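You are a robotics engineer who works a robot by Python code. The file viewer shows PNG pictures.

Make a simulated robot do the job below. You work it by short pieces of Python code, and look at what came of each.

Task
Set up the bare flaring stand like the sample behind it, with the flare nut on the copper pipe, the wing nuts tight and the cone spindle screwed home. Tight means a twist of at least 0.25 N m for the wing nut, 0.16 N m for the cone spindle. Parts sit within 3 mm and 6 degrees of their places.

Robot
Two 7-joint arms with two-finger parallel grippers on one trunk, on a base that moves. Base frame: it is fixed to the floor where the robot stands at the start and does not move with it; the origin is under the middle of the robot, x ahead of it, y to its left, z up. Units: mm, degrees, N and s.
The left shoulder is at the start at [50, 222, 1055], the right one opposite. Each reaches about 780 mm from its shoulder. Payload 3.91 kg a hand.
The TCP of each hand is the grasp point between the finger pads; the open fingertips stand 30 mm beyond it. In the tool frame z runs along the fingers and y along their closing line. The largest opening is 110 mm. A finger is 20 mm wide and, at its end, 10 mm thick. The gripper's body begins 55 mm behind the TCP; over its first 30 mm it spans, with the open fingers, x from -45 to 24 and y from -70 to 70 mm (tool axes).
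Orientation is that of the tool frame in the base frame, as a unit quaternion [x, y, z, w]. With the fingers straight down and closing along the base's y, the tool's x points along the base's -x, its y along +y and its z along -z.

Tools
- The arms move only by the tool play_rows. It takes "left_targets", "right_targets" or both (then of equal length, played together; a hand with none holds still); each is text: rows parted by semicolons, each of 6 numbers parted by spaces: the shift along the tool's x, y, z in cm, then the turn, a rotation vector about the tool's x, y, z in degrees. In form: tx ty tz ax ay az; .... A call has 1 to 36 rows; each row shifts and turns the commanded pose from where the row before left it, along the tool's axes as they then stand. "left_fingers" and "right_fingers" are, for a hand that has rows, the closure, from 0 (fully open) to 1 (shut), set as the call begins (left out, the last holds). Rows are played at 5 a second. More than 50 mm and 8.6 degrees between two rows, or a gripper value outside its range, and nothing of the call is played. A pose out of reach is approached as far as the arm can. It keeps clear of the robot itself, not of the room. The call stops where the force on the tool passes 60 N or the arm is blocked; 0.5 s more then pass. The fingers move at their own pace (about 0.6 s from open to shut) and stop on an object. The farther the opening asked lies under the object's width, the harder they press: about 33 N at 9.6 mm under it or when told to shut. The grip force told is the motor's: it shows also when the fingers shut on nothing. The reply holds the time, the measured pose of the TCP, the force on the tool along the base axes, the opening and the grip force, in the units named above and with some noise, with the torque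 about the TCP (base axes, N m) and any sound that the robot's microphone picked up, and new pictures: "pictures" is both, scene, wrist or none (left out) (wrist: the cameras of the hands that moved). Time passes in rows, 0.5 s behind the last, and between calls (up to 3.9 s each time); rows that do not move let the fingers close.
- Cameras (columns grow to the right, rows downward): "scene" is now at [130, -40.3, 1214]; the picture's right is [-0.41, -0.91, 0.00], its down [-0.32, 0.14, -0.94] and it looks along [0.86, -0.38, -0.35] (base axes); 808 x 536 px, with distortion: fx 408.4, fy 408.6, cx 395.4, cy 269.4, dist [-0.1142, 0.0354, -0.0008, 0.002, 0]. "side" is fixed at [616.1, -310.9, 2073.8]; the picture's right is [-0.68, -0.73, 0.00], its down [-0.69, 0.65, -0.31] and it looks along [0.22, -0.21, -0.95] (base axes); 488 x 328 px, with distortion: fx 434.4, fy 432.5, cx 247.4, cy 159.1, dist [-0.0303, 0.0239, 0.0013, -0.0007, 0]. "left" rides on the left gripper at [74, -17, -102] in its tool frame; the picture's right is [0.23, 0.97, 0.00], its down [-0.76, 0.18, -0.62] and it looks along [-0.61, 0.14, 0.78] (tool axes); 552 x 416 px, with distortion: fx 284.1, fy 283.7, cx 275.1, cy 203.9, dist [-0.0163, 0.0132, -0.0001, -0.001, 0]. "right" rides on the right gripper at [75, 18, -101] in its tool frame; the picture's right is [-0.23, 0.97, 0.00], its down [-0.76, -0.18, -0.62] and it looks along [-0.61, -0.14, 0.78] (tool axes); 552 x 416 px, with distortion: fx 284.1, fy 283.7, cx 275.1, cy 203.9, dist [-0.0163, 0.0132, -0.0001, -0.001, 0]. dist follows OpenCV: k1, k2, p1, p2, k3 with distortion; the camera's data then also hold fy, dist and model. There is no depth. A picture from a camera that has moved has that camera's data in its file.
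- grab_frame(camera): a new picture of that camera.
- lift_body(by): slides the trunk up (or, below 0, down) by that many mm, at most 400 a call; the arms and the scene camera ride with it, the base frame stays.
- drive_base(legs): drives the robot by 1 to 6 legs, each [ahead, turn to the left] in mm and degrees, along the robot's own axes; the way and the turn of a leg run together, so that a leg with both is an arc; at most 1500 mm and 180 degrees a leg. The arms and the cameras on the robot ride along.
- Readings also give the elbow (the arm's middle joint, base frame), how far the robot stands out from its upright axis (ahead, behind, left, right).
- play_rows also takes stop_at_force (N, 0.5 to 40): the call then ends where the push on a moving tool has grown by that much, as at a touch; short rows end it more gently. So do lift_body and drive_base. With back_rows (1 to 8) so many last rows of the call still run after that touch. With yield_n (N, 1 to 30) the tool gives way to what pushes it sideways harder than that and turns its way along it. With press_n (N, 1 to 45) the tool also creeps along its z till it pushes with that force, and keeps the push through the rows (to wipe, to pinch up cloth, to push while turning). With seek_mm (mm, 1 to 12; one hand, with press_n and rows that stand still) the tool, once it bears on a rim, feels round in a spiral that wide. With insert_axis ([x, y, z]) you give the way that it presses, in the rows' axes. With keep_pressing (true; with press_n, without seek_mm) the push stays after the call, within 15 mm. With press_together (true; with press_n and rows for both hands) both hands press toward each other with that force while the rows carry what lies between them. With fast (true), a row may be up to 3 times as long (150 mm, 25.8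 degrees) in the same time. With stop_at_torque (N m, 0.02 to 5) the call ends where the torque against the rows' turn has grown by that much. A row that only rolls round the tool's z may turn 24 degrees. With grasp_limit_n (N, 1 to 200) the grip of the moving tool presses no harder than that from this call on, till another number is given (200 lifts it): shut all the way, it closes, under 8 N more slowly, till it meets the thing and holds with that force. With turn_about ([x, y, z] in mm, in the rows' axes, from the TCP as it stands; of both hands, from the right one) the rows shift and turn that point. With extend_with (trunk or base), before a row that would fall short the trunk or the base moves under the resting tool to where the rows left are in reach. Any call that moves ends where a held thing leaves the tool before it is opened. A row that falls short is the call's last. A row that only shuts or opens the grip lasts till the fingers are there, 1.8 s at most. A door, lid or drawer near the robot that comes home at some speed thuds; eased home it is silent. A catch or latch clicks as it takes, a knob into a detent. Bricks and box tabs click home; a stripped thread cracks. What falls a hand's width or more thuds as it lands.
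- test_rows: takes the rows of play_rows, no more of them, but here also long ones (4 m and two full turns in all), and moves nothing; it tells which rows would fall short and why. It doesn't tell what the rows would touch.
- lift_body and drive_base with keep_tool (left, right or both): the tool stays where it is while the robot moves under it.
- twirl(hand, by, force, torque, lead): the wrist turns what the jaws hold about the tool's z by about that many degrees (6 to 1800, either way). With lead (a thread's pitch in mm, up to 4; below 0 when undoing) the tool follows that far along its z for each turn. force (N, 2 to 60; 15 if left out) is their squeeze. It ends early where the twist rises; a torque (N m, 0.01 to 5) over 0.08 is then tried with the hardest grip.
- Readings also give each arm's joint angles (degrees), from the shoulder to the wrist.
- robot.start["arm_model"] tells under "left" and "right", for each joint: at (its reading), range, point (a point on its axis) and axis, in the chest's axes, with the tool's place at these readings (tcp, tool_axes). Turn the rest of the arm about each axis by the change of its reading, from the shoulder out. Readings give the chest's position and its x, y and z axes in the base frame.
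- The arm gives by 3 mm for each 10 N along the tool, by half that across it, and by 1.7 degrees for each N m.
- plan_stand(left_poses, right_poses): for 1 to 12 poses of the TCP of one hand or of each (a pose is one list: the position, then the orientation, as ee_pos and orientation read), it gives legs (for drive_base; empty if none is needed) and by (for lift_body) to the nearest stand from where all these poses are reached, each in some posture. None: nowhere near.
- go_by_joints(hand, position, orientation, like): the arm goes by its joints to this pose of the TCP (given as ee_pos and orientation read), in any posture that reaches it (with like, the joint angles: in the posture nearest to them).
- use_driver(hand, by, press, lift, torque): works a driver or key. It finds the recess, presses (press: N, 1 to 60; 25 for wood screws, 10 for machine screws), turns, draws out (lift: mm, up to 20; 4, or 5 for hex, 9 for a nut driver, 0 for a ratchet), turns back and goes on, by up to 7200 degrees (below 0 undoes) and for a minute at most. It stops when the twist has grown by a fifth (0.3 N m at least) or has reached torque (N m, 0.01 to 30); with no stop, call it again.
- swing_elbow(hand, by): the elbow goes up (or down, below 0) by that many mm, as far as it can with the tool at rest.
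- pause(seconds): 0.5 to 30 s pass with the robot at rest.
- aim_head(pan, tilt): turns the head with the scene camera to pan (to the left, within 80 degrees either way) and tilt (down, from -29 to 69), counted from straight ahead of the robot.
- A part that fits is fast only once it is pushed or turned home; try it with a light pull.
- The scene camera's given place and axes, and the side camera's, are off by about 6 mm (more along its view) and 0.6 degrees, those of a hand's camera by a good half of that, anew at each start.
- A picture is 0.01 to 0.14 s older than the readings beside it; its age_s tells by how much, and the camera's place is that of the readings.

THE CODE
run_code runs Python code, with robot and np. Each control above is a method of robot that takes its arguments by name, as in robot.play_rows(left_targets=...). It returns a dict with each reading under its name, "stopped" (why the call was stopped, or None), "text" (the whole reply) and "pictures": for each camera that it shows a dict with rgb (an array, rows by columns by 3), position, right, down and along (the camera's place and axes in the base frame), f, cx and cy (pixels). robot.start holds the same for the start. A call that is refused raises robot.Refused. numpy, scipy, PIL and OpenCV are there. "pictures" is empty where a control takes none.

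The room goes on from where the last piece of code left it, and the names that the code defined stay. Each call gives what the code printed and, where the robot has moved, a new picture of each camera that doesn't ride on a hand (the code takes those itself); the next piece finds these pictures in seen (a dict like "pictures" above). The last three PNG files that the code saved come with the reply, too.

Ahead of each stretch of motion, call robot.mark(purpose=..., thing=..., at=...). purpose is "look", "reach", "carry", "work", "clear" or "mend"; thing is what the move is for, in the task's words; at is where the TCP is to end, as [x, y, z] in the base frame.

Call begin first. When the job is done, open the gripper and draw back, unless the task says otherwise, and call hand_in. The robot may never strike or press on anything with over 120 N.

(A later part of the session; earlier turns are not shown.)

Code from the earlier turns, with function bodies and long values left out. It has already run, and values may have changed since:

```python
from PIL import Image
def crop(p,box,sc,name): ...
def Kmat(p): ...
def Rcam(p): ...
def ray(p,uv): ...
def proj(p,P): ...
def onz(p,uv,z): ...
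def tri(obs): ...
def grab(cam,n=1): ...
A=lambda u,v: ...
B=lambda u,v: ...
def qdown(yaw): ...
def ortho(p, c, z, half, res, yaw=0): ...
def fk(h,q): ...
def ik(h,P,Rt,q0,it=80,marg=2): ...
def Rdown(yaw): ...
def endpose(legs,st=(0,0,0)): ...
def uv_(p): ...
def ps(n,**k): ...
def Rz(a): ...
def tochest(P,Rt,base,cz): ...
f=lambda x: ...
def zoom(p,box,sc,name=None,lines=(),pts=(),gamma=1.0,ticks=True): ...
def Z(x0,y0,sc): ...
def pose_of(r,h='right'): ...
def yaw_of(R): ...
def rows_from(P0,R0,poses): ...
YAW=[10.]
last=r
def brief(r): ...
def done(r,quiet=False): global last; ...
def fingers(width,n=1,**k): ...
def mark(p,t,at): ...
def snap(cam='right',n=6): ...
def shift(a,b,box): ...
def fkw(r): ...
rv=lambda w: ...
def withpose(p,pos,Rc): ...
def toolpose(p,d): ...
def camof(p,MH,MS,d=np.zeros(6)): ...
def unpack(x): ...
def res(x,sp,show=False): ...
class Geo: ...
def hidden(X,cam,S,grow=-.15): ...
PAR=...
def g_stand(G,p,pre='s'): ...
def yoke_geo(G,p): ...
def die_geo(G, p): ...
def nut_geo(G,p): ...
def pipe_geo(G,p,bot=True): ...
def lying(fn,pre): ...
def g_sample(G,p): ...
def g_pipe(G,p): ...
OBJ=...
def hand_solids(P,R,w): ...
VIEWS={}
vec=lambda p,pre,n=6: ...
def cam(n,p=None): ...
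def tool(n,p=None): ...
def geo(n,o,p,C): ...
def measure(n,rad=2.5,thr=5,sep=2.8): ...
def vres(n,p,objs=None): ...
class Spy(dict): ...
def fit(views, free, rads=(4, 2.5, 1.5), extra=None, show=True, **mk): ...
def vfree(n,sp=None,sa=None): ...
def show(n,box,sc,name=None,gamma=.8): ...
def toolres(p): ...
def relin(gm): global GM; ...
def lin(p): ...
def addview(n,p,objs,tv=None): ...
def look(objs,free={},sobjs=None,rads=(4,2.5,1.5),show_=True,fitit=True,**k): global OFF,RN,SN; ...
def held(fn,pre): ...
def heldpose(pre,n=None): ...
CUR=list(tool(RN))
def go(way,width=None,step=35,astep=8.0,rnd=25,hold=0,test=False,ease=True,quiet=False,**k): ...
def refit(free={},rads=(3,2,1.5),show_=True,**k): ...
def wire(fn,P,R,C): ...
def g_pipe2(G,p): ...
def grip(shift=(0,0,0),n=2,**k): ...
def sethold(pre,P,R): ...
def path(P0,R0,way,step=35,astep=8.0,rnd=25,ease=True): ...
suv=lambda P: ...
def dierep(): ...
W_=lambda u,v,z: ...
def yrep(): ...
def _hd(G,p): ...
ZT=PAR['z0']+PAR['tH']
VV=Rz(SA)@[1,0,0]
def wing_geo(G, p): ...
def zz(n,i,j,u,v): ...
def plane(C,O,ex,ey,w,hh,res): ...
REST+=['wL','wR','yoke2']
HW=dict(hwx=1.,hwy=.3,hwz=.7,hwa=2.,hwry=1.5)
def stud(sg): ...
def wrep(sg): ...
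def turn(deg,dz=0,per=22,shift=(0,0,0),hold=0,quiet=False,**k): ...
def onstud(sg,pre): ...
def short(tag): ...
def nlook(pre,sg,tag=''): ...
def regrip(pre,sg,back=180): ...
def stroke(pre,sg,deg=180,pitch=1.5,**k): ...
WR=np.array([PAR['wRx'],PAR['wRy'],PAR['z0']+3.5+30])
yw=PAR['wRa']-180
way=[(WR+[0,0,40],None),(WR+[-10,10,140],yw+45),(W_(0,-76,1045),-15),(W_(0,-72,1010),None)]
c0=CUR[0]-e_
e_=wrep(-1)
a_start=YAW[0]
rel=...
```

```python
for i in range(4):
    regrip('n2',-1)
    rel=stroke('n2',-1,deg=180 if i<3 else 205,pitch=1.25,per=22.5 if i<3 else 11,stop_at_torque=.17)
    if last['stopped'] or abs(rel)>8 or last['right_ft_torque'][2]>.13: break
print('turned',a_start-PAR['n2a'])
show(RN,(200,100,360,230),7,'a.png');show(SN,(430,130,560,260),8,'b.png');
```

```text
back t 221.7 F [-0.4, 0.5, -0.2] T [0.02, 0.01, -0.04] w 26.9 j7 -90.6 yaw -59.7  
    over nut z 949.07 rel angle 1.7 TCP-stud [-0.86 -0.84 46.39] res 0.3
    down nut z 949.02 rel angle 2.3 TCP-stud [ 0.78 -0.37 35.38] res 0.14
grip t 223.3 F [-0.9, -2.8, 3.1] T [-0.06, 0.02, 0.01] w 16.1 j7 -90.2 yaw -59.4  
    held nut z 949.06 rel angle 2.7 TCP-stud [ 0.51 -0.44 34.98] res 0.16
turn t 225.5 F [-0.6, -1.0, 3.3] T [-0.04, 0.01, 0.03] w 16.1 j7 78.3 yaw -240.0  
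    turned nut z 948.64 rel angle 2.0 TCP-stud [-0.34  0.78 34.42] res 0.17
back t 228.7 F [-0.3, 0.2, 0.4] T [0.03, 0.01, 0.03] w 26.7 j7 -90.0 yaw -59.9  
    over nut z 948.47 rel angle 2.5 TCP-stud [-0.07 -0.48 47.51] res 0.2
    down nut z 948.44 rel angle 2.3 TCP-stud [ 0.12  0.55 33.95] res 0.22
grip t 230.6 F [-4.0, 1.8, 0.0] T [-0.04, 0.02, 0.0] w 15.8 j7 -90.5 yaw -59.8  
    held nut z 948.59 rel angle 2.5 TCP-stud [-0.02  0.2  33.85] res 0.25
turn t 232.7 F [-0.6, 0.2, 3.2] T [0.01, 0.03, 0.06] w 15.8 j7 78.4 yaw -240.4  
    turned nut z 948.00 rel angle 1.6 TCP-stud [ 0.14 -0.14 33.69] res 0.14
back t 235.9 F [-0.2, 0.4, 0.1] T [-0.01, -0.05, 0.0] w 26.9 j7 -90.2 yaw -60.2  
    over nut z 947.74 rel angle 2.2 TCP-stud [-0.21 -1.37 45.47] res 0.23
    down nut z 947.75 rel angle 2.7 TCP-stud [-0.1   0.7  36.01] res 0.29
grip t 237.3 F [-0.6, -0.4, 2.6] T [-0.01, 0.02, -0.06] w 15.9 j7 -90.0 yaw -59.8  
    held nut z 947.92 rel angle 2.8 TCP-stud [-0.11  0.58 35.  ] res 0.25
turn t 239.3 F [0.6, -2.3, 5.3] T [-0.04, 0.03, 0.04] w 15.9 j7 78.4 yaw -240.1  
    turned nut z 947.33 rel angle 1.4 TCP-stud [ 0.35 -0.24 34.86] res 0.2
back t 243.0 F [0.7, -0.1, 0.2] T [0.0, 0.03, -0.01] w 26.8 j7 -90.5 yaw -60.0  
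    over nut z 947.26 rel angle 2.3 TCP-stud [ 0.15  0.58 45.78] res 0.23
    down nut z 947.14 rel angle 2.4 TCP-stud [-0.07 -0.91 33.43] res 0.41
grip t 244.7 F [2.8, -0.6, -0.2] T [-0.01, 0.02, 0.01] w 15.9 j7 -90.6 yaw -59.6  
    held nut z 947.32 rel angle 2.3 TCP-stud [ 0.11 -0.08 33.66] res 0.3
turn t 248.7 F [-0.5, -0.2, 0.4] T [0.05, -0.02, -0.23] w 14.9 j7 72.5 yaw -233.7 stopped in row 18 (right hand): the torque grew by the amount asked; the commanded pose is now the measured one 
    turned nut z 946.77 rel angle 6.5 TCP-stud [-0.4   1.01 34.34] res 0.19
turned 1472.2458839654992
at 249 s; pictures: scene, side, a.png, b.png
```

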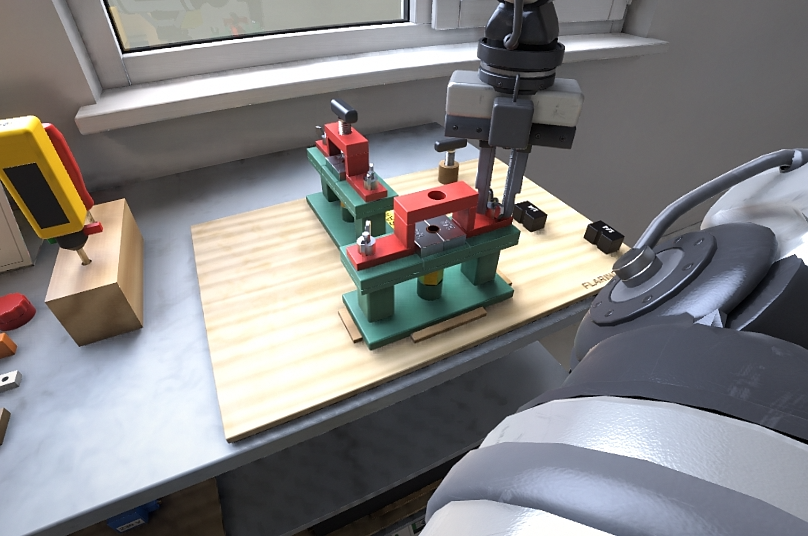

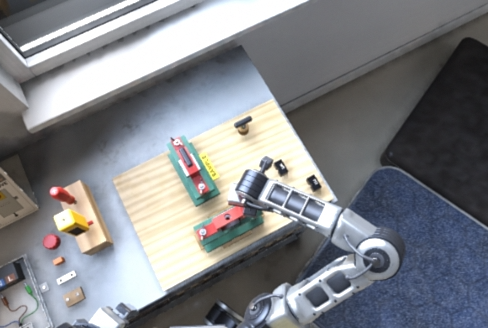

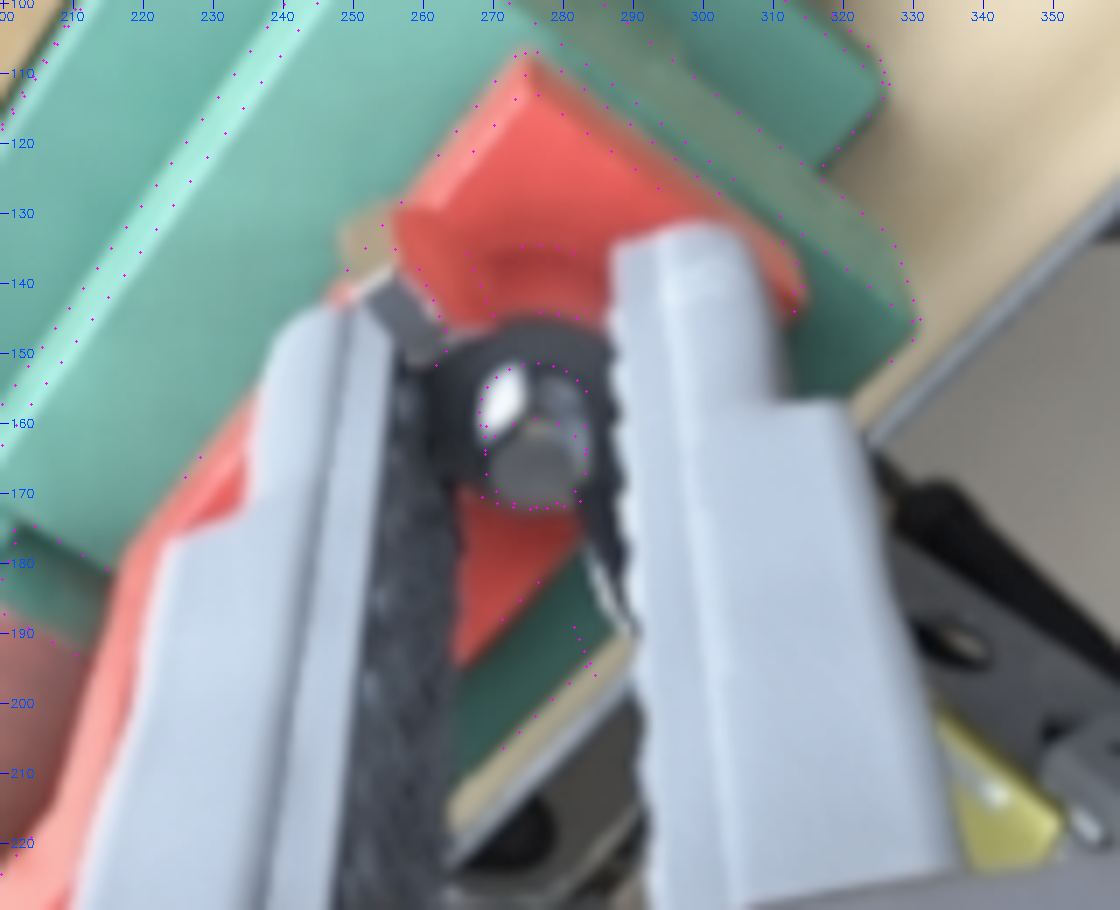

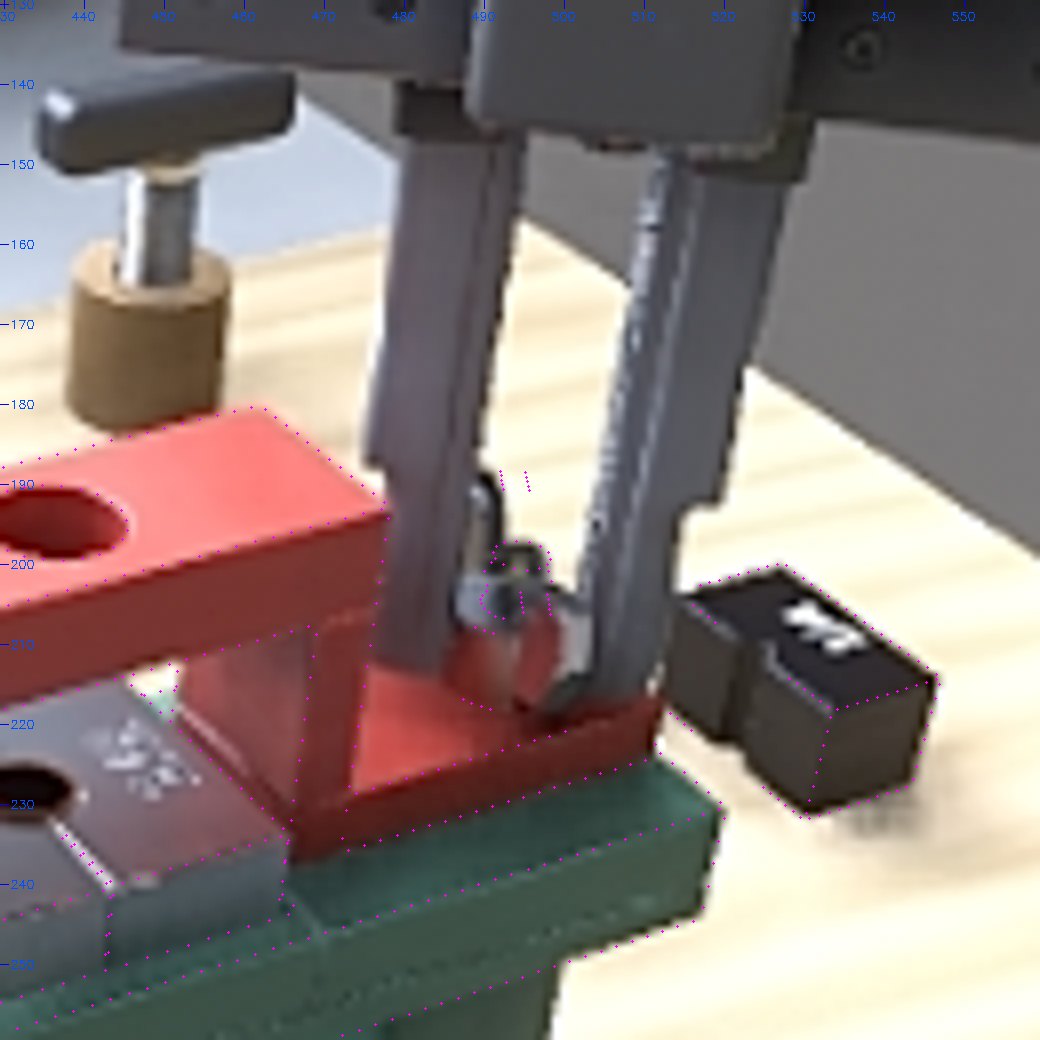

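```python
turn(19,per=3,hold=1,quiet=True);short('tighten');PAR['n2a']+=14-9;nlook('n2',-1);print('turned',a_start-PAR['n2a'])
for i in range(3):
    if last['right_ft_torque'][2]>=.37: break
    turn(4,per=2,hold=1,quiet=True);short('step');PAR['n2a']-=3;nlook('n2',-1);print('turned',a_start-PAR['n2a'])
brief(last)
show(RN,(200,100,360,230),7,'a.png')
ims=[]
for n,w_ in [('rc3',60),('rc2',60),('rc9',60),('sc9',30),('sc1',30),('rc6',60)]:
    C=cam(n);u=proj(C,[974,-627.5,897])[0].round().astype(int);ims.append(zoom(C,(u[0]-w_,u[1]-w_,u[0]+w_,u[1]+w_),240/w_,gamma=.8))
Image.fromarray(np.vstack([np.hstack(ims[:3]),np.hstack(ims[3:])])).save('b.png')
O=np.array([974,-627.5,PAR['z0']]);ex=Rz(75)@[1,0,0]
def square(n,O,w,hh,res):
    C=cam(n);d=O-C['position'];ex=np.array([d[1],-d[0],0]);return plane(C,O,ex/np.linalg.norm(ex),np.array([0,0,1]),w,hh,res)
O2=np.array([PAR['mx'],PAR['my'],ZT])
Image.fromarray(np.hstack([square('sc9',O,35,95,.125),square('sc2',O2,35,95,.125),square('sc1',O2,25,95,.125)])).save('c.png')
```

```text
tighten t 250.3 F [0.9, -1.5, 0.0] T [-0.05, 0.0, 0.47] w 15.0 j7 89.8 yaw -251.2  
     nut z 946.81 rel angle 28.5 TCP-stud [-0.48  0.88 34.18] res 0.15
turned 1467.8597301961754
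t 250.3 P [ 774.4 -473.   981.4] yaw 108.80 tilt [ 0.4  -0.43] F [0.9, -1.5, 0.0] T [-0.05, 0.0, 0.47] w 15.0 gf 33.4 
   q [32.0, 133.8, -32.0, 126.4, -56.2, 75.5, 89.8] chest [459.0, -101.8, 1054.6] stop None
   | right joints allow a turn about the tool's z of: [90.0, -270.0]
at 250 s; pictures: scene, side, a.png, b.png, c.png
```

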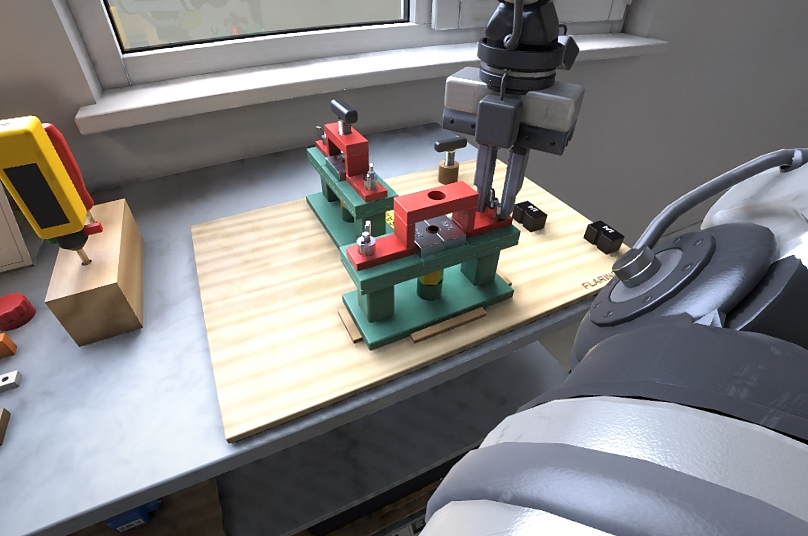

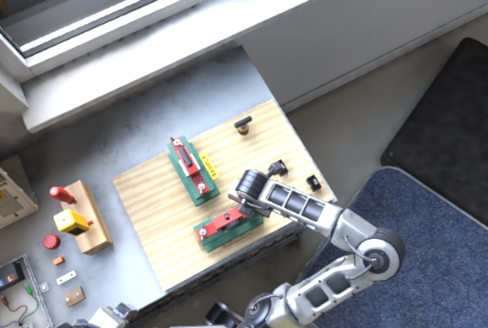

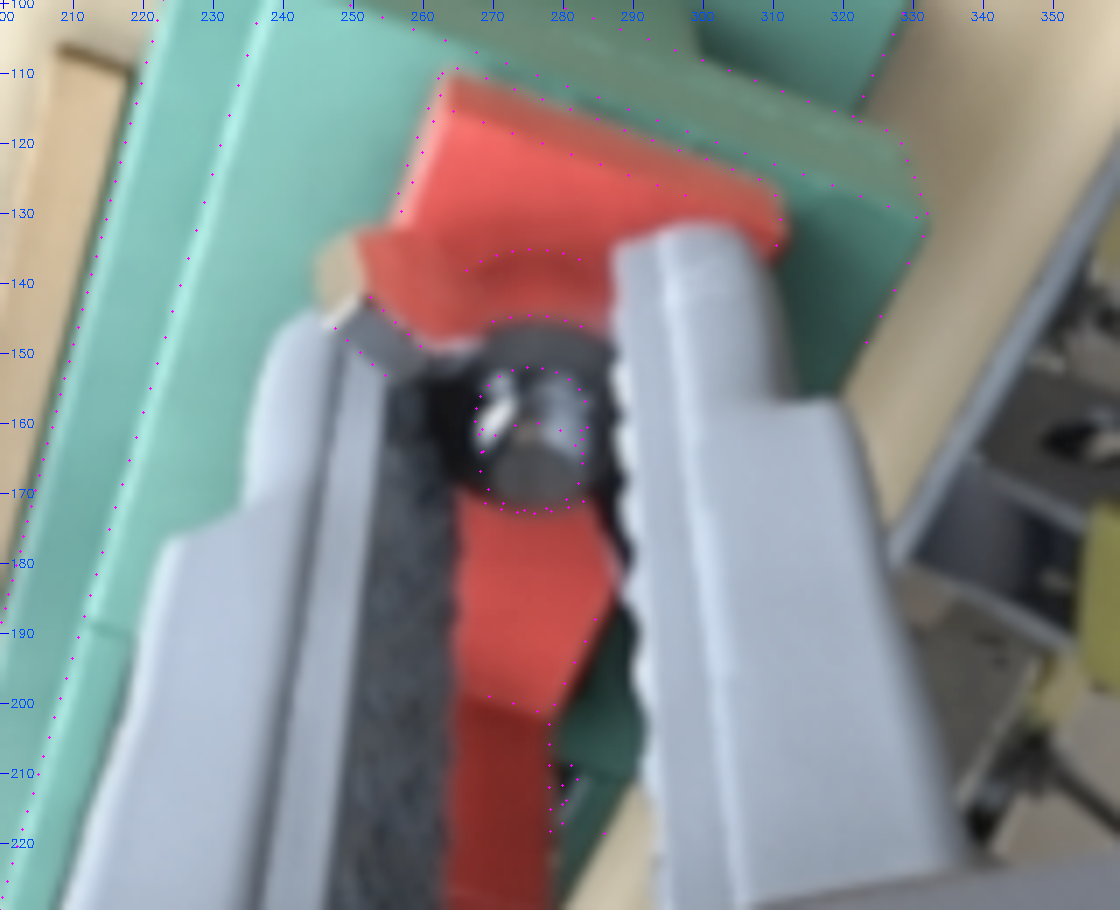

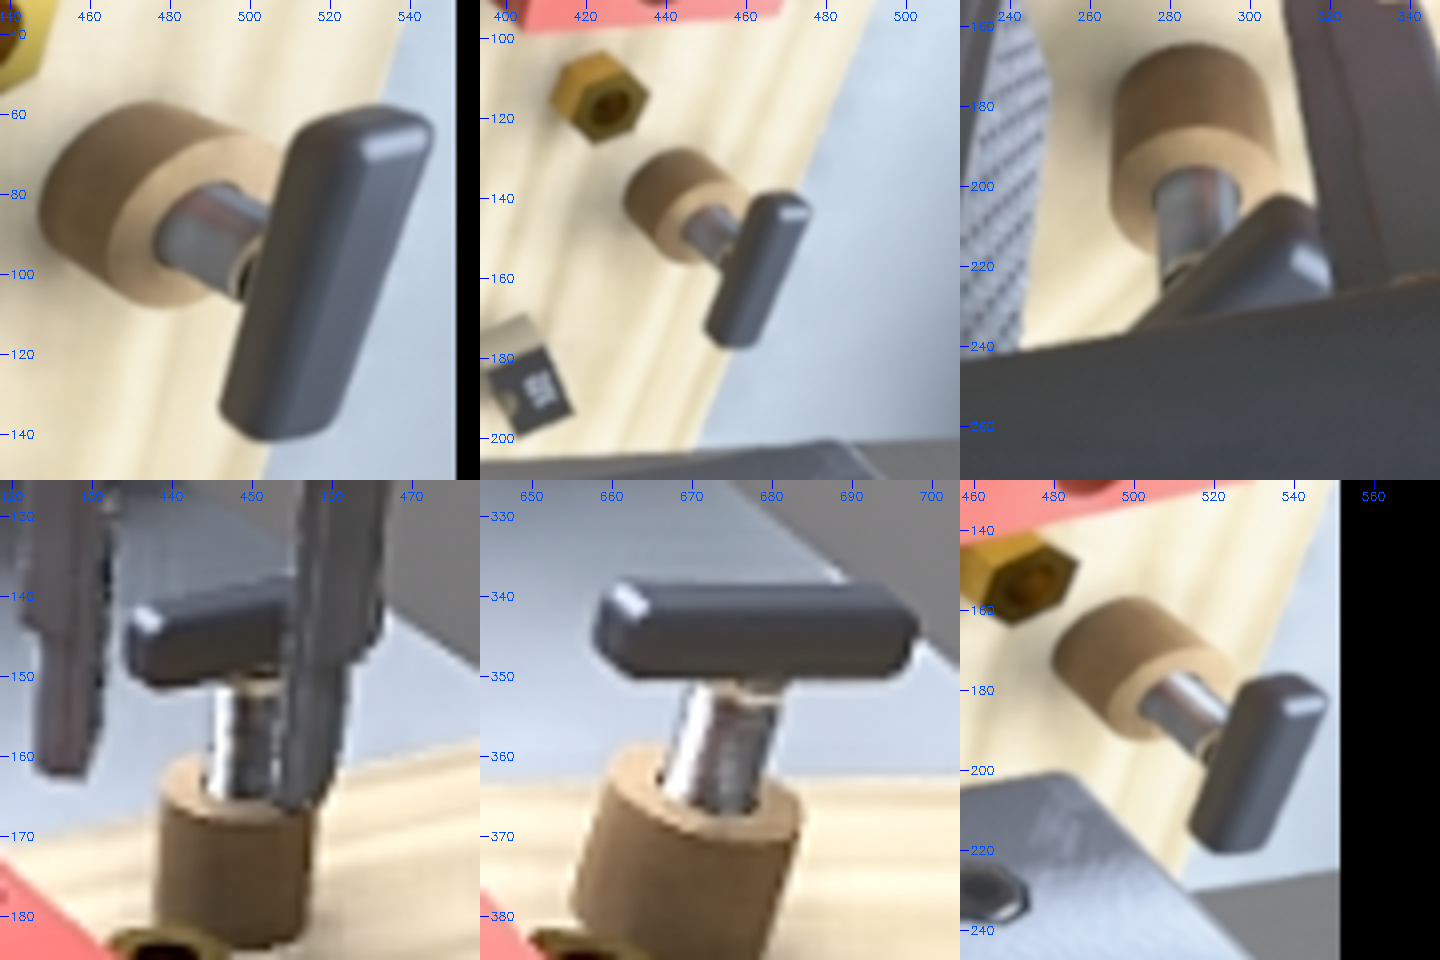

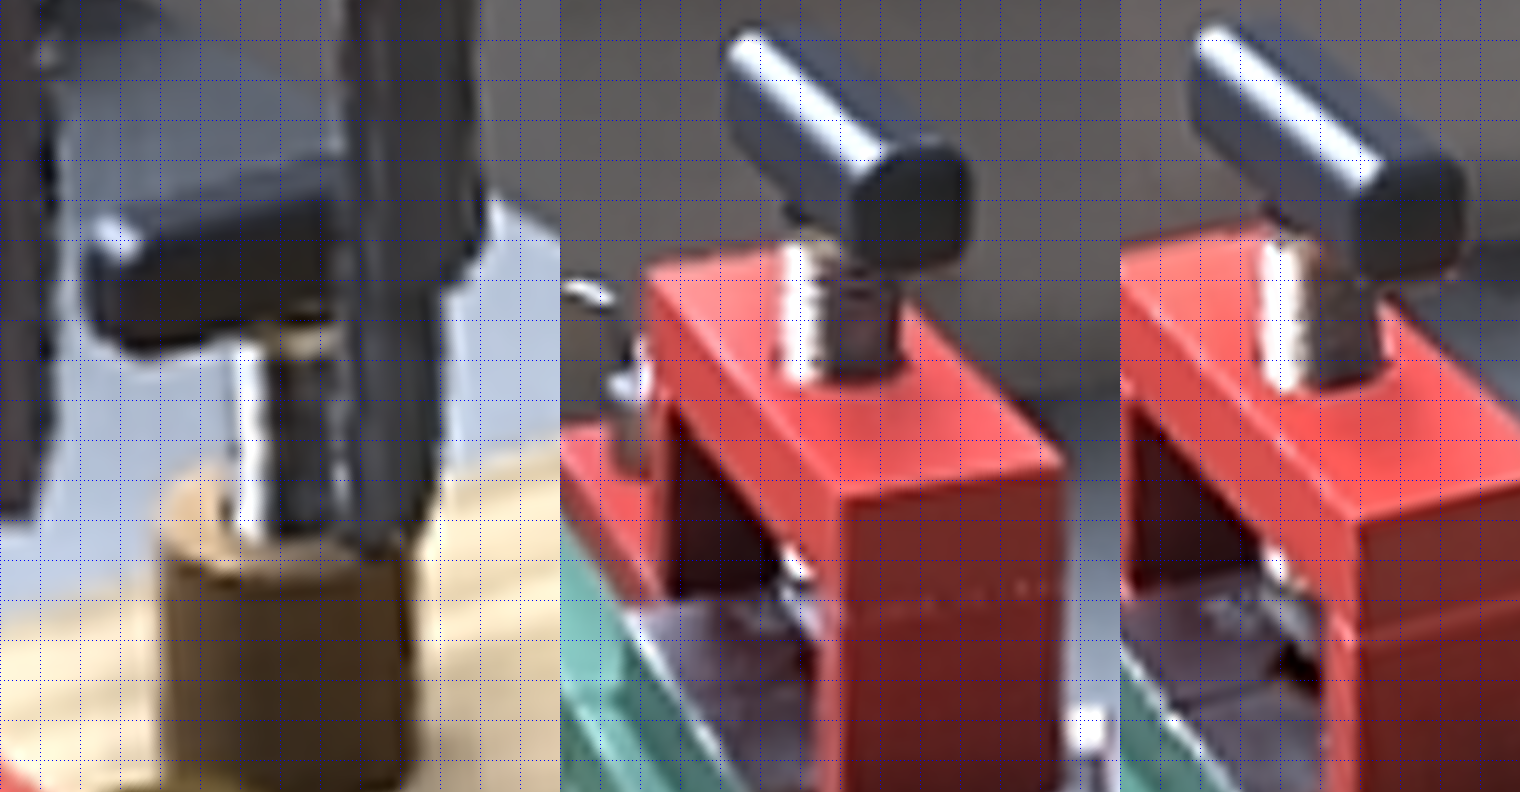

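```python
def spin_geo(G,p):  # origin on top of the handle, x along it
    L,w,hh,r=p['cL'],p['cW'],p['cH']/2,p['cr'];c=G.R.T@(G.cam-G.P)-[0,0,-hh];a=np.arctan2(c[2],c[1]);b=np.arccos(8/np.hypot(c[1],c[2]))
    sec=lambda t:np.array([np.sign(np.cos(t))*(w-r)+r*np.cos(t),-hh+np.sign(np.sin(t))*(hh-r)+r*np.sin(t)])
    for t in (a+b,a-b): G.line([-L+3,*sec(t)],[L-3,*sec(t)],26)
    ts=np.radians(np.array([15,45,75])[None]+90*np.arange(4)[:,None]).ravel()
    pts=[sec(t) for t in ts];tan=[[0,-np.sin(t),np.cos(t)] for t in ts]
    for f in (-.6,.6):
        for sg in (-1,1): pts+=[[sg*w,-hh+f*(hh-r)],[f*(w-r),-hh+sg*hh]];tan+=[[0,0,1],[0,1,0]]
    for sg in (-1,1): G.add(np.c_[np.full(len(pts),sg*L),np.array(pts)],np.array(tan,float),True)
    P0,R0=G.P,G.R;G.S.append((np.array([sec(t) for t in ts]),-L,L,P0,R0@np.array([[0,0,1.],[1,0,0],[0,1,0]])))
    G.cyl(0,0,p['cR'],-p['cB'],-19,16,24,top=False,bot=False)
def g_spin(G,p):
    spin_geo(G.at([p['cx'],p['cy'],p['cz']],rv([p['ctx'],p['cty'],0])@Rz(p['ca'])),p);G.at([p['ox'],p['oy'],p['z0']],np.eye(3));G.cyl(0,0,p['oR'],0,p['oH'],40,10)
OBJ['spin']=g_spin;OBJ['sspin']=lambda G,p:spin_geo(G.at([p['mx'],p['my'],p['msz']],Rz(p['msa'])),p)
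PAR.update(cL=26.,cW=7.,cH=14.,cr=4.,cR=7.5,cB=60.,cx=973.7,cy=-626.8,cz=926.,ctx=0.,cty=0.,ca=75.,ox=974.3,oy=-628.,oR=16.,oH=31.,msz=1022.,msa=PAR['ma'])
sv=['rc2','rc3','rc6','rc9','rc22','sc1','sc2','sc22']
for n in sv: VIEWS[n]['objs'].append('spin')
fit(sv,{k:2. for k in 'cL cW cH cr cR cx cy cz ctx cty ca ox oy oR oH'.split()},(4,3,2,1.5),thr=3,show=False)
print({k:round(PAR[k],2) for k in 'cL cW cH cr cR cx cy cz ctx cty ca ox oy oR oH'.split()})
for n in ('sc1','sc2','sc0'): VIEWS[n]['o_']=VIEWS[n]['objs'];VIEWS[n]['objs']=['sspin']
fit(['sc1','sc2','sc0'],dict(msz=3.,msa=3.),(3,2,1.5),thr=2)
im2=show('sc2',(315,90,375,150),8)
for n in ('sc1','sc2','sc0'): VIEWS[n]['objs']=VIEWS[n]['o_']
print('sill corner',suv(tri([(cam('sc2'),(667,43)),(cam('sc0'),(679,193))])[0]))
ims=[]
for n,w_ in [('rc3',60),('rc2',60),('rc9',60),('sc2',30),('sc1',30)]:
    C=cam(n);u=proj(C,[974,-627.5,897])[0].round().astype(int);ims.append(show(n,(u[0]-w_,u[1]-w_,u[0]+w_,u[1]+w_),240/w_))
ims.append(im2);Image.fromarray(np.vstack([np.hstack(ims[:3]),np.hstack(ims[3:])])).save('b.png')
```

```text
{'cL': 25.74, 'cW': 5.26, 'cH': 13.54, 'cr': -1.39, 'cR': 7.6, 'cx': 973.71, 'cy': -627.48, 'cz': 925.39, 'ctx': 1.28, 'cty': 2.46, 'ca': 74.85, 'ox': 974.58, 'oy': -629.53, 'oR': 16.48, 'oH': 29.98}
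msz 1021.45(0.19); msa -13.45(0.56)
sc1 {'sspin': (71, 0.23)}
sc2 {'sspin': (79, 0.19)}
sc0 {'sspin': (37, 0.34)}
sill corner [  471.07 -1013.63   982.36]
at 250 s; pictures: b.png
```

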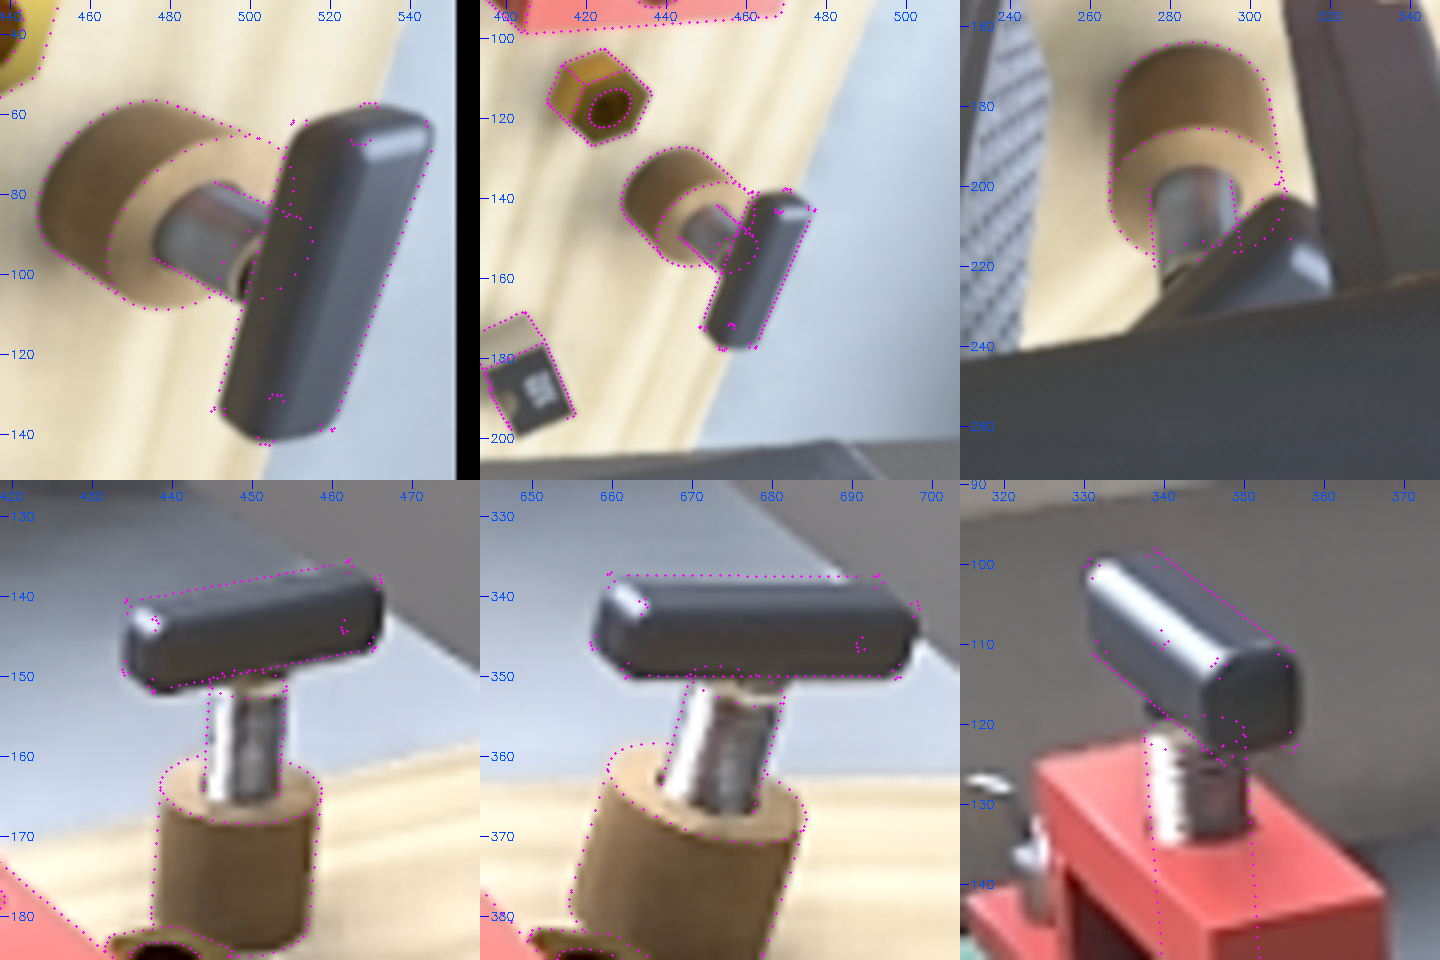

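```python
PAR.update(cW=7.,cH=14.5,cr=4.,ctx=0.,cty=0.)
fit(sv,{**{k:1.5 for k in 'cL cR cx cy cz ctx cty ca ox oy'.split()},'cW':.1,'cH':.3},(2,1.5,1.5),thr=2,show=False)
print({k:round(PAR[k],2) for k in 'cL cW cH cr cR cx cy cz ctx cty ca ox oy oR oH'.split()})
c0=CUR[0].copy()
mark('clear','wing nut',c0+[0,0,35])
fingers(27)
CUR[1]=pose_of(last)[1]
go([(c0+[0,0,30]-VV*2,None)],step=10,quiet=True)
SP=np.array([PAR['cx'],PAR['cy'],PAR['cz']-17+30]);ys=PAR['ca']-270
way=[(c0+[0,0,65]-VV*10,-248),([SP[0]-10,SP[1]+10,1030],ys),([SP[0],SP[1],990],ys),([SP[0],SP[1],966],None)]
go(way+[(SP,None)],test=True,step=30,rnd=30)
mark('reach','cone spindle',SP)
go(way,width=70,step=30,rnd=30,hold=1)
REST.append('spin')
SF=dict(cx=.5,cy=.5,cz=.3,ctx=1.,cty=1.,ca=1.)
look(REST,SF,rads=(5,3,2,1.5));print('in tool',CUR[1].T@(SP-CUR[0]))
show(RN,(0,0,552,260),2.8,'a.png');show(SN,(300,60,560,310),5,'b.png');
```

```text
{'cL': 25.59, 'cW': 7.35, 'cH': 15.29, 'cr': 4.0, 'cR': 8.12, 'cx': 974.3, 'cy': -628.49, 'cz': 924.98, 'ctx': 0.8, 'cty': 0.54, 'ca': 74.88, 'ox': 974.58, 'oy': -629.53, 'oR': 16.48, 'oH': 29.98}
t 250.9 P [ 774.4 -472.9  981.3] yaw 107.82 tilt [ 0.3  -0.36] F [0.1, -0.3, 0.4] T [0.02, 0.0, 0.0] w 27.4 gf 0.1 
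   q [31.8, 134.0, -32.0, 126.4, -56.0, 75.3, 90.7] chest [459.1, -101.8, 1054.6] stop None
   | right_mean force: [0.3, -0.59, 0.08]
   | right joints allow a turn about the tool's z of: [90.0, -270.0]
17 every row is in reach
t 255.9 P [ 973.9 -628.8  964.9] yaw 164.83 tilt [-0.23  0.03] F [0.2, -0.7, -1.2] T [-0.04, 0.01, 0.0] w 69.6 gf 0.1 
   q [-36.1, 119.7, 14.8, 53.7, -56.3, 85.7, 1.2] chest [459.1, -101.9, 1054.8] stop None
   | right joints allow a turn about the tool's z of: [180.0, -170.0]
rc119 off [-0.75  1.27  0.15  0.11 -0.06 -0.07] scene [ 0.13 -0.03 -0.03] true TCP [ 973.15 -627.53  965.05] {'cx': 974.62, 'cy': -629.29, 'cz': 924.38, 'ctx': 0.04, 'cty': -0.33, 'ca': 74.77}
    rc119 {'sample': (119, 0.21), 'spin': (105, 0.37)}
    sc119 {'stand': (284, 0.13), 'sample': (354, 0.23), 'b1': (54, 0.08), 'b2': (35, 0.09), 'nut2': (7, 0.12), 'd1': (13, 0.3), 'd2': (17, 0.53), 'yoke2': (236, 0.12), 'n1': (24, 0.14), 'n2': (17, 0.21), 'spin': (83, 0.17)}
    true-expected [-1.15  0.96 -0.95]
in tool [ 1.45  0.67 27.06]
at 256 s; pictures: scene, side, a.png, b.png
```

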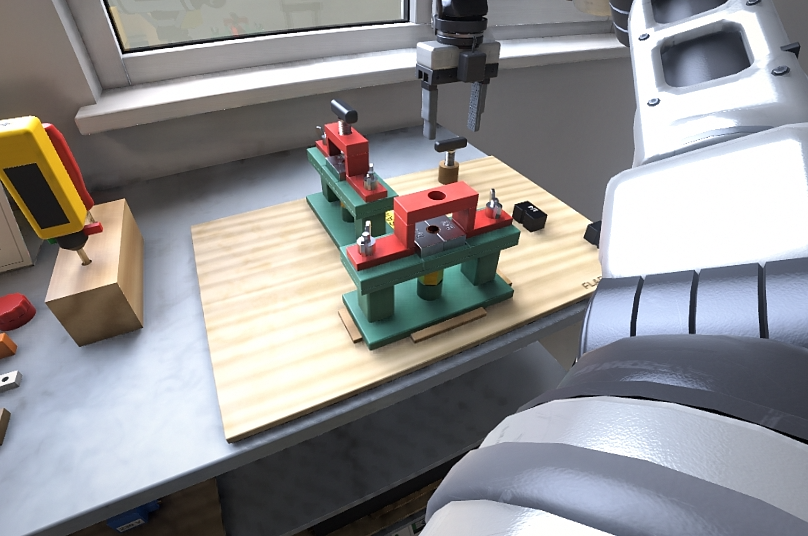

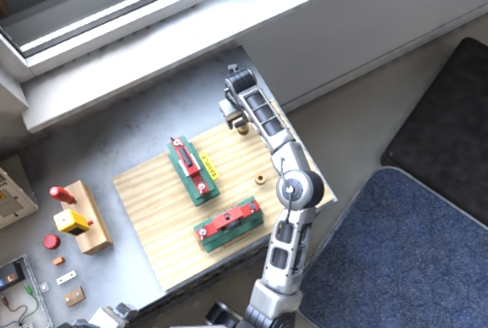

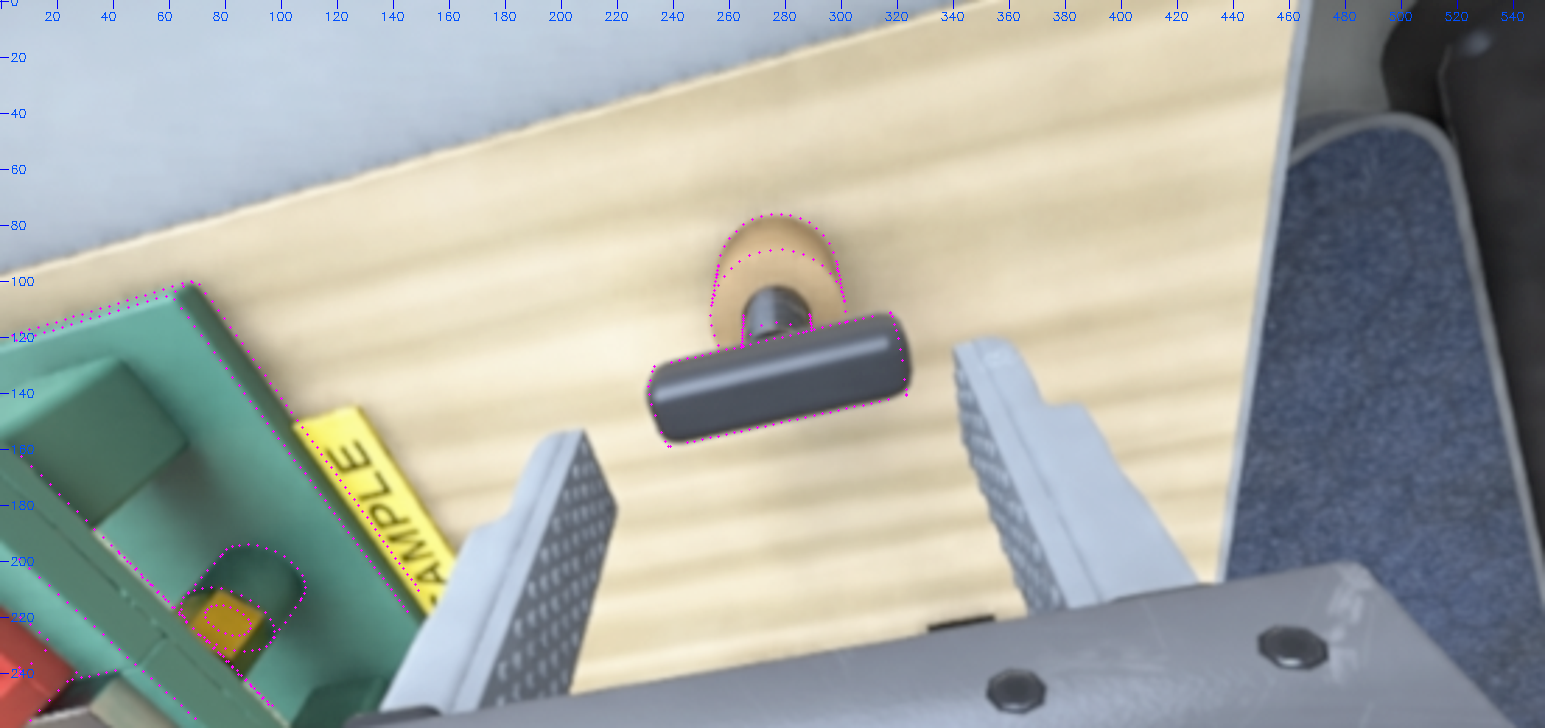

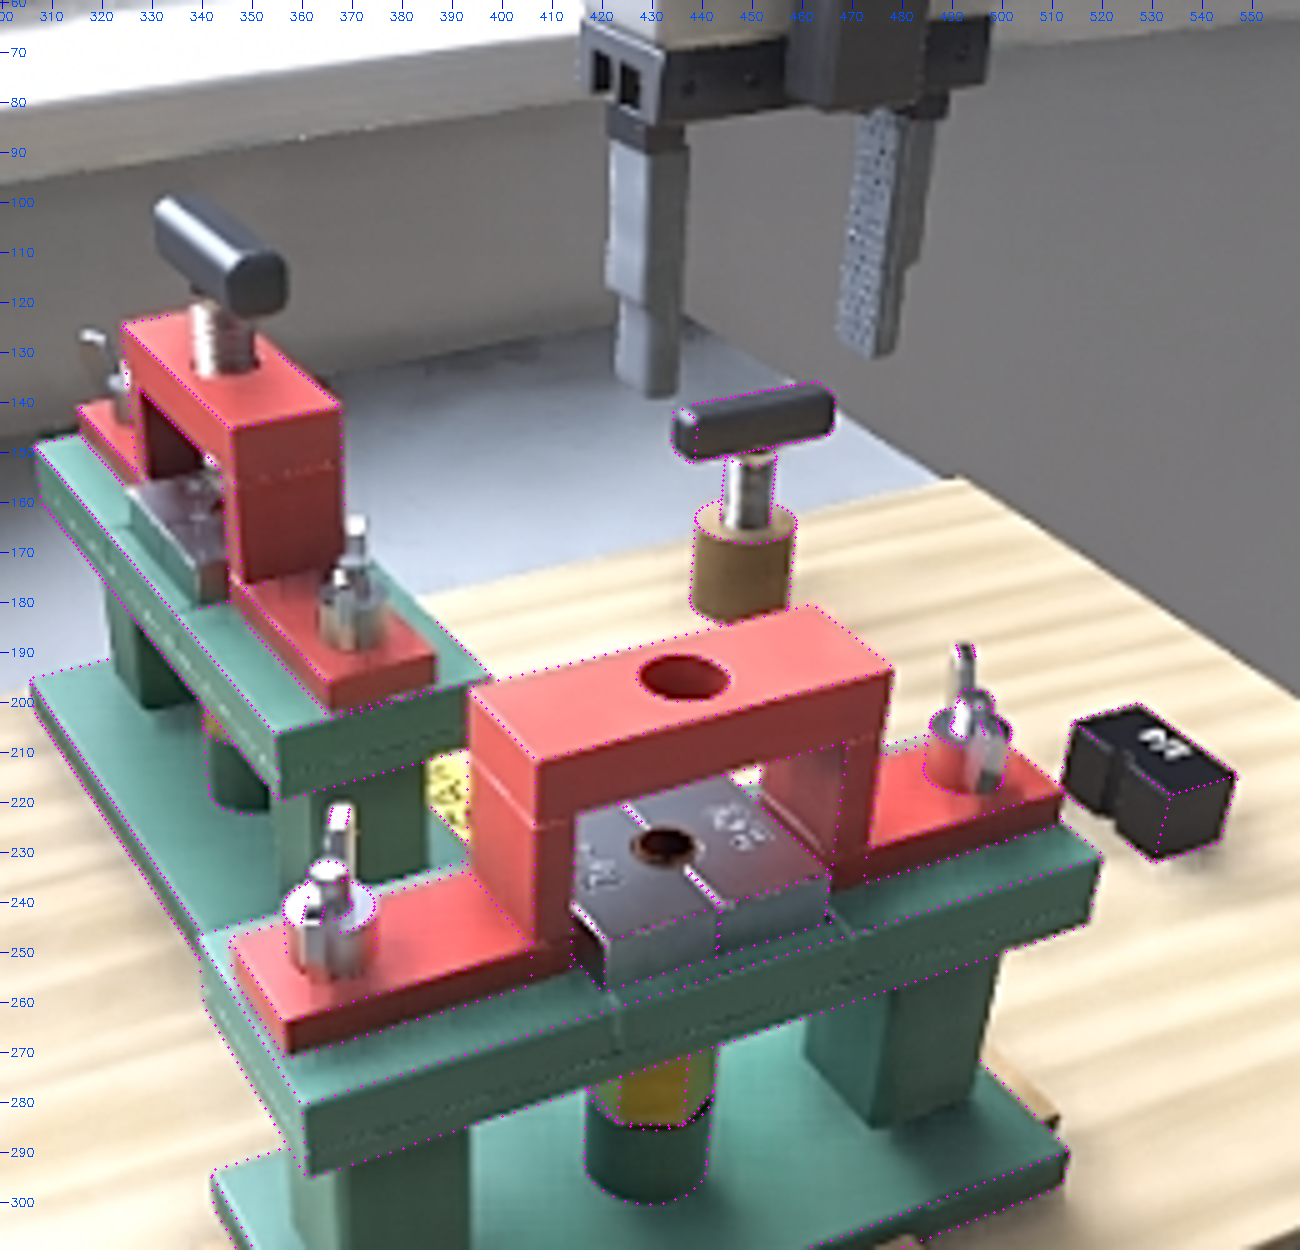

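```python
SP=np.array([PAR['cx'],PAR['cy'],PAR['cz']-17+30]);ys=PAR['ca']-270
go([(SP+[0,0,21],ys),(SP,None)],step=5,rnd=3,stop_at_force=5)
look(REST);print('in tool',CUR[1].T@(SP-CUR[0]))
assert np.linalg.norm(SP-CUR[0])<3.5
grip((SP-CUR[0])*.9,n=3)
assert 48<last['right_grip_width']<55
sethold('hc',[PAR['cx'],PAR['cy'],PAR['cz']],Rz(PAR['ca']));OBJ['hspin']=held(spin_geo,'hc');REST.remove('spin')
OBJ['holder']=lambda G,p:G.at([p['ox'],p['oy'],p['z0']],np.eye(3)).cyl(0,0,p['oR'],0,p['oH'],40,10);REST.append('holder')
mark('carry','cone spindle',W_(0,0,1042))
go([(SP+[0,0,38],None)],step=7)
HC=dict(hcx=.7,hcy=.3,hcz=.5,hca=1.,hcrx=1.,hcry=1.5)
look(REST+['hspin'],HC)
show(RN,(180,40,380,220),5,'a.png');show(SN,(410,80,490,190),9,'b.png')
way=[(SP+[0,0,70],ys+8),(SP+[-25,30,150],ys+45),(W_(0,-3,1103),3),(W_(-.6,-.3,1084),None)]
go(way,test=True,step=30,astep=8.4,rnd=30)
```

```text
t 257.6 P [ 975.5 -630.7  938.9] yaw 164.83 tilt [-0.23  0.03] F [-0.3, -0.1, -0.5] T [0.0, 0.01, 0.0] w 69.6 gf 0.1 
   q [-38.7, 118.6, 14.6, 54.7, -56.1, 82.2, 1.3] chest [459.1, -101.9, 1054.8] stop None
   | right joints allow a turn about the tool's z of: [180.0, -170.0]
rc120 off [-1.09  1.22  0.45 -0.12 -0.1  -0.03] scene [ 0.15 -0.08 -0.04] true TCP [ 974.41 -629.48  939.35] {}
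    rc120 {'sample': (119, 0.32), 'spin': (118, 0.33)}
    sc120 {'stand': (284, 0.14), 'sample': (354, 0.23), 'b1': (54, 0.08), 'b2': (23, 0.12), 'nut2': (7, 0.04), 'd1': (13, 0.48), 'd2': (17, 0.83), 'yoke2': (236, 0.12), 'n1': (24, 0.16), 'n2': (17, 0.19), 'spin': (78, 0.13)}
    true-expected [-0.21 -0.2   1.97]
in tool [ 0.16 -0.25  1.97]
t 258.6 P [ 975.  -631.1  937.3] yaw 164.94 tilt [ 0.1  -0.13] F [-0.5, -0.2, 2.6] T [-0.03, 0.0, 0.04] w 55.3 gf 32.6 
   q [-38.4, 118.4, 14.4, 55.0, -56.3, 82.0, 1.5] chest [458.9, -101.7, 1054.8] stop None
   | right_mean force: [0.09, 0.08, 2.46]
   | right joints allow a turn about the tool's z of: [180.0, -170.0]
Traceback (most recent call last):
  File "code67", line 7, in <module>
    assert 48<last['right_grip_width']<55
           ^^^^^^^^^^^^^^^^^^^^^^^^^^^^^^
AssertionError
at 259 s; pictures: scene, side
```

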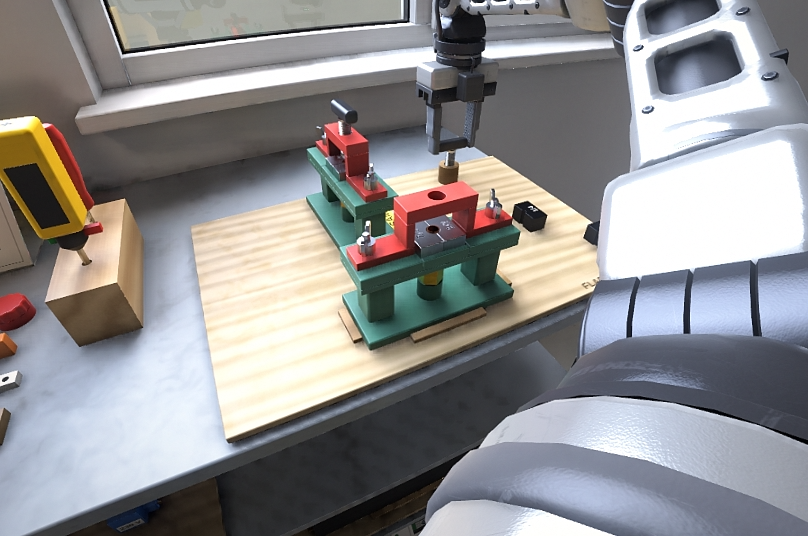

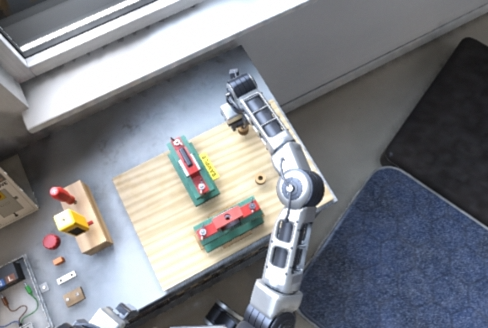

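```python
sethold('hc',[PAR['cx'],PAR['cy'],PAR['cz']],Rz(PAR['ca']));OBJ['hspin']=held(spin_geo,'hc');REST.remove('spin')
OBJ['holder']=lambda G,p:G.at([p['ox'],p['oy'],p['z0']],np.eye(3)).cyl(0,0,p['oR'],0,p['oH'],40,10);REST.append('holder')
mark('carry','cone spindle',W_(0,0,1042))
go([(SP+[0,0,38],None)],step=7)
HC=dict(hcx=.7,hcy=.3,hcz=.5,hca=1.,hcrx=1.,hcry=1.5)
look(REST+['hspin'],HC)
show(RN,(180,40,380,220),5,'a.png');show(SN,(410,80,490,190),9,'b.png')
way=[(SP+[0,0,70],ys+8),(SP+[-25,30,150],ys+45),(W_(0,-3,1103),3),(W_(-.6,-.3,1084),None)]
go(way,test=True,step=30,astep=8.4,rnd=30)
```

```text
t 260.3 P [ 975.3 -630.1  974.9] yaw 164.94 tilt [-0.02 -0.11] F [0.2, 0.1, -0.8] T [-0.03, -0.05, 0.01] w 55.3 gf 32.8 
   q [-36.1, 120.8, 14.6, 51.9, -55.4, 86.8, 0.2] chest [459.1, -101.9, 1054.8] stop None
   | right joints allow a turn about the tool's z of: [180.0, -170.0]
rc121 off [-1.07  0.62 -0.52  0.24  0.02 -0.19] scene [ 0.12 -0.1  -0.03] true TCP [ 974.23 -629.48  974.38] {'hcx': 0.76, 'hcy': 0.23, 'hcz': 13.95, 'hca': -89.56, 'hcrx': -0.03, 'hcry': 0.74}
    rc121 {'sample': (173, 0.4), 'holder': (37, 0.2), 'hspin': (85, 0.4)}
    sc121 {'stand': (285, 0.13), 'sample': (354, 0.22), 'b1': (54, 0.08), 'b2': (29, 0.16), 'nut2': (7, 0.05), 'd1': (12, 0.54), 'd2': (17, 0.82), 'yoke2': (236, 0.12), 'n1': (24, 0.14), 'n2': (17, 0.2), 'holder': (39, 0.1), 'hspin': (66, 0.27)}
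    true-expected [-0.39 -0.2  -1.  ]
29 every row is in reach
at 260 s; pictures: scene, side, a.png, b.png
```

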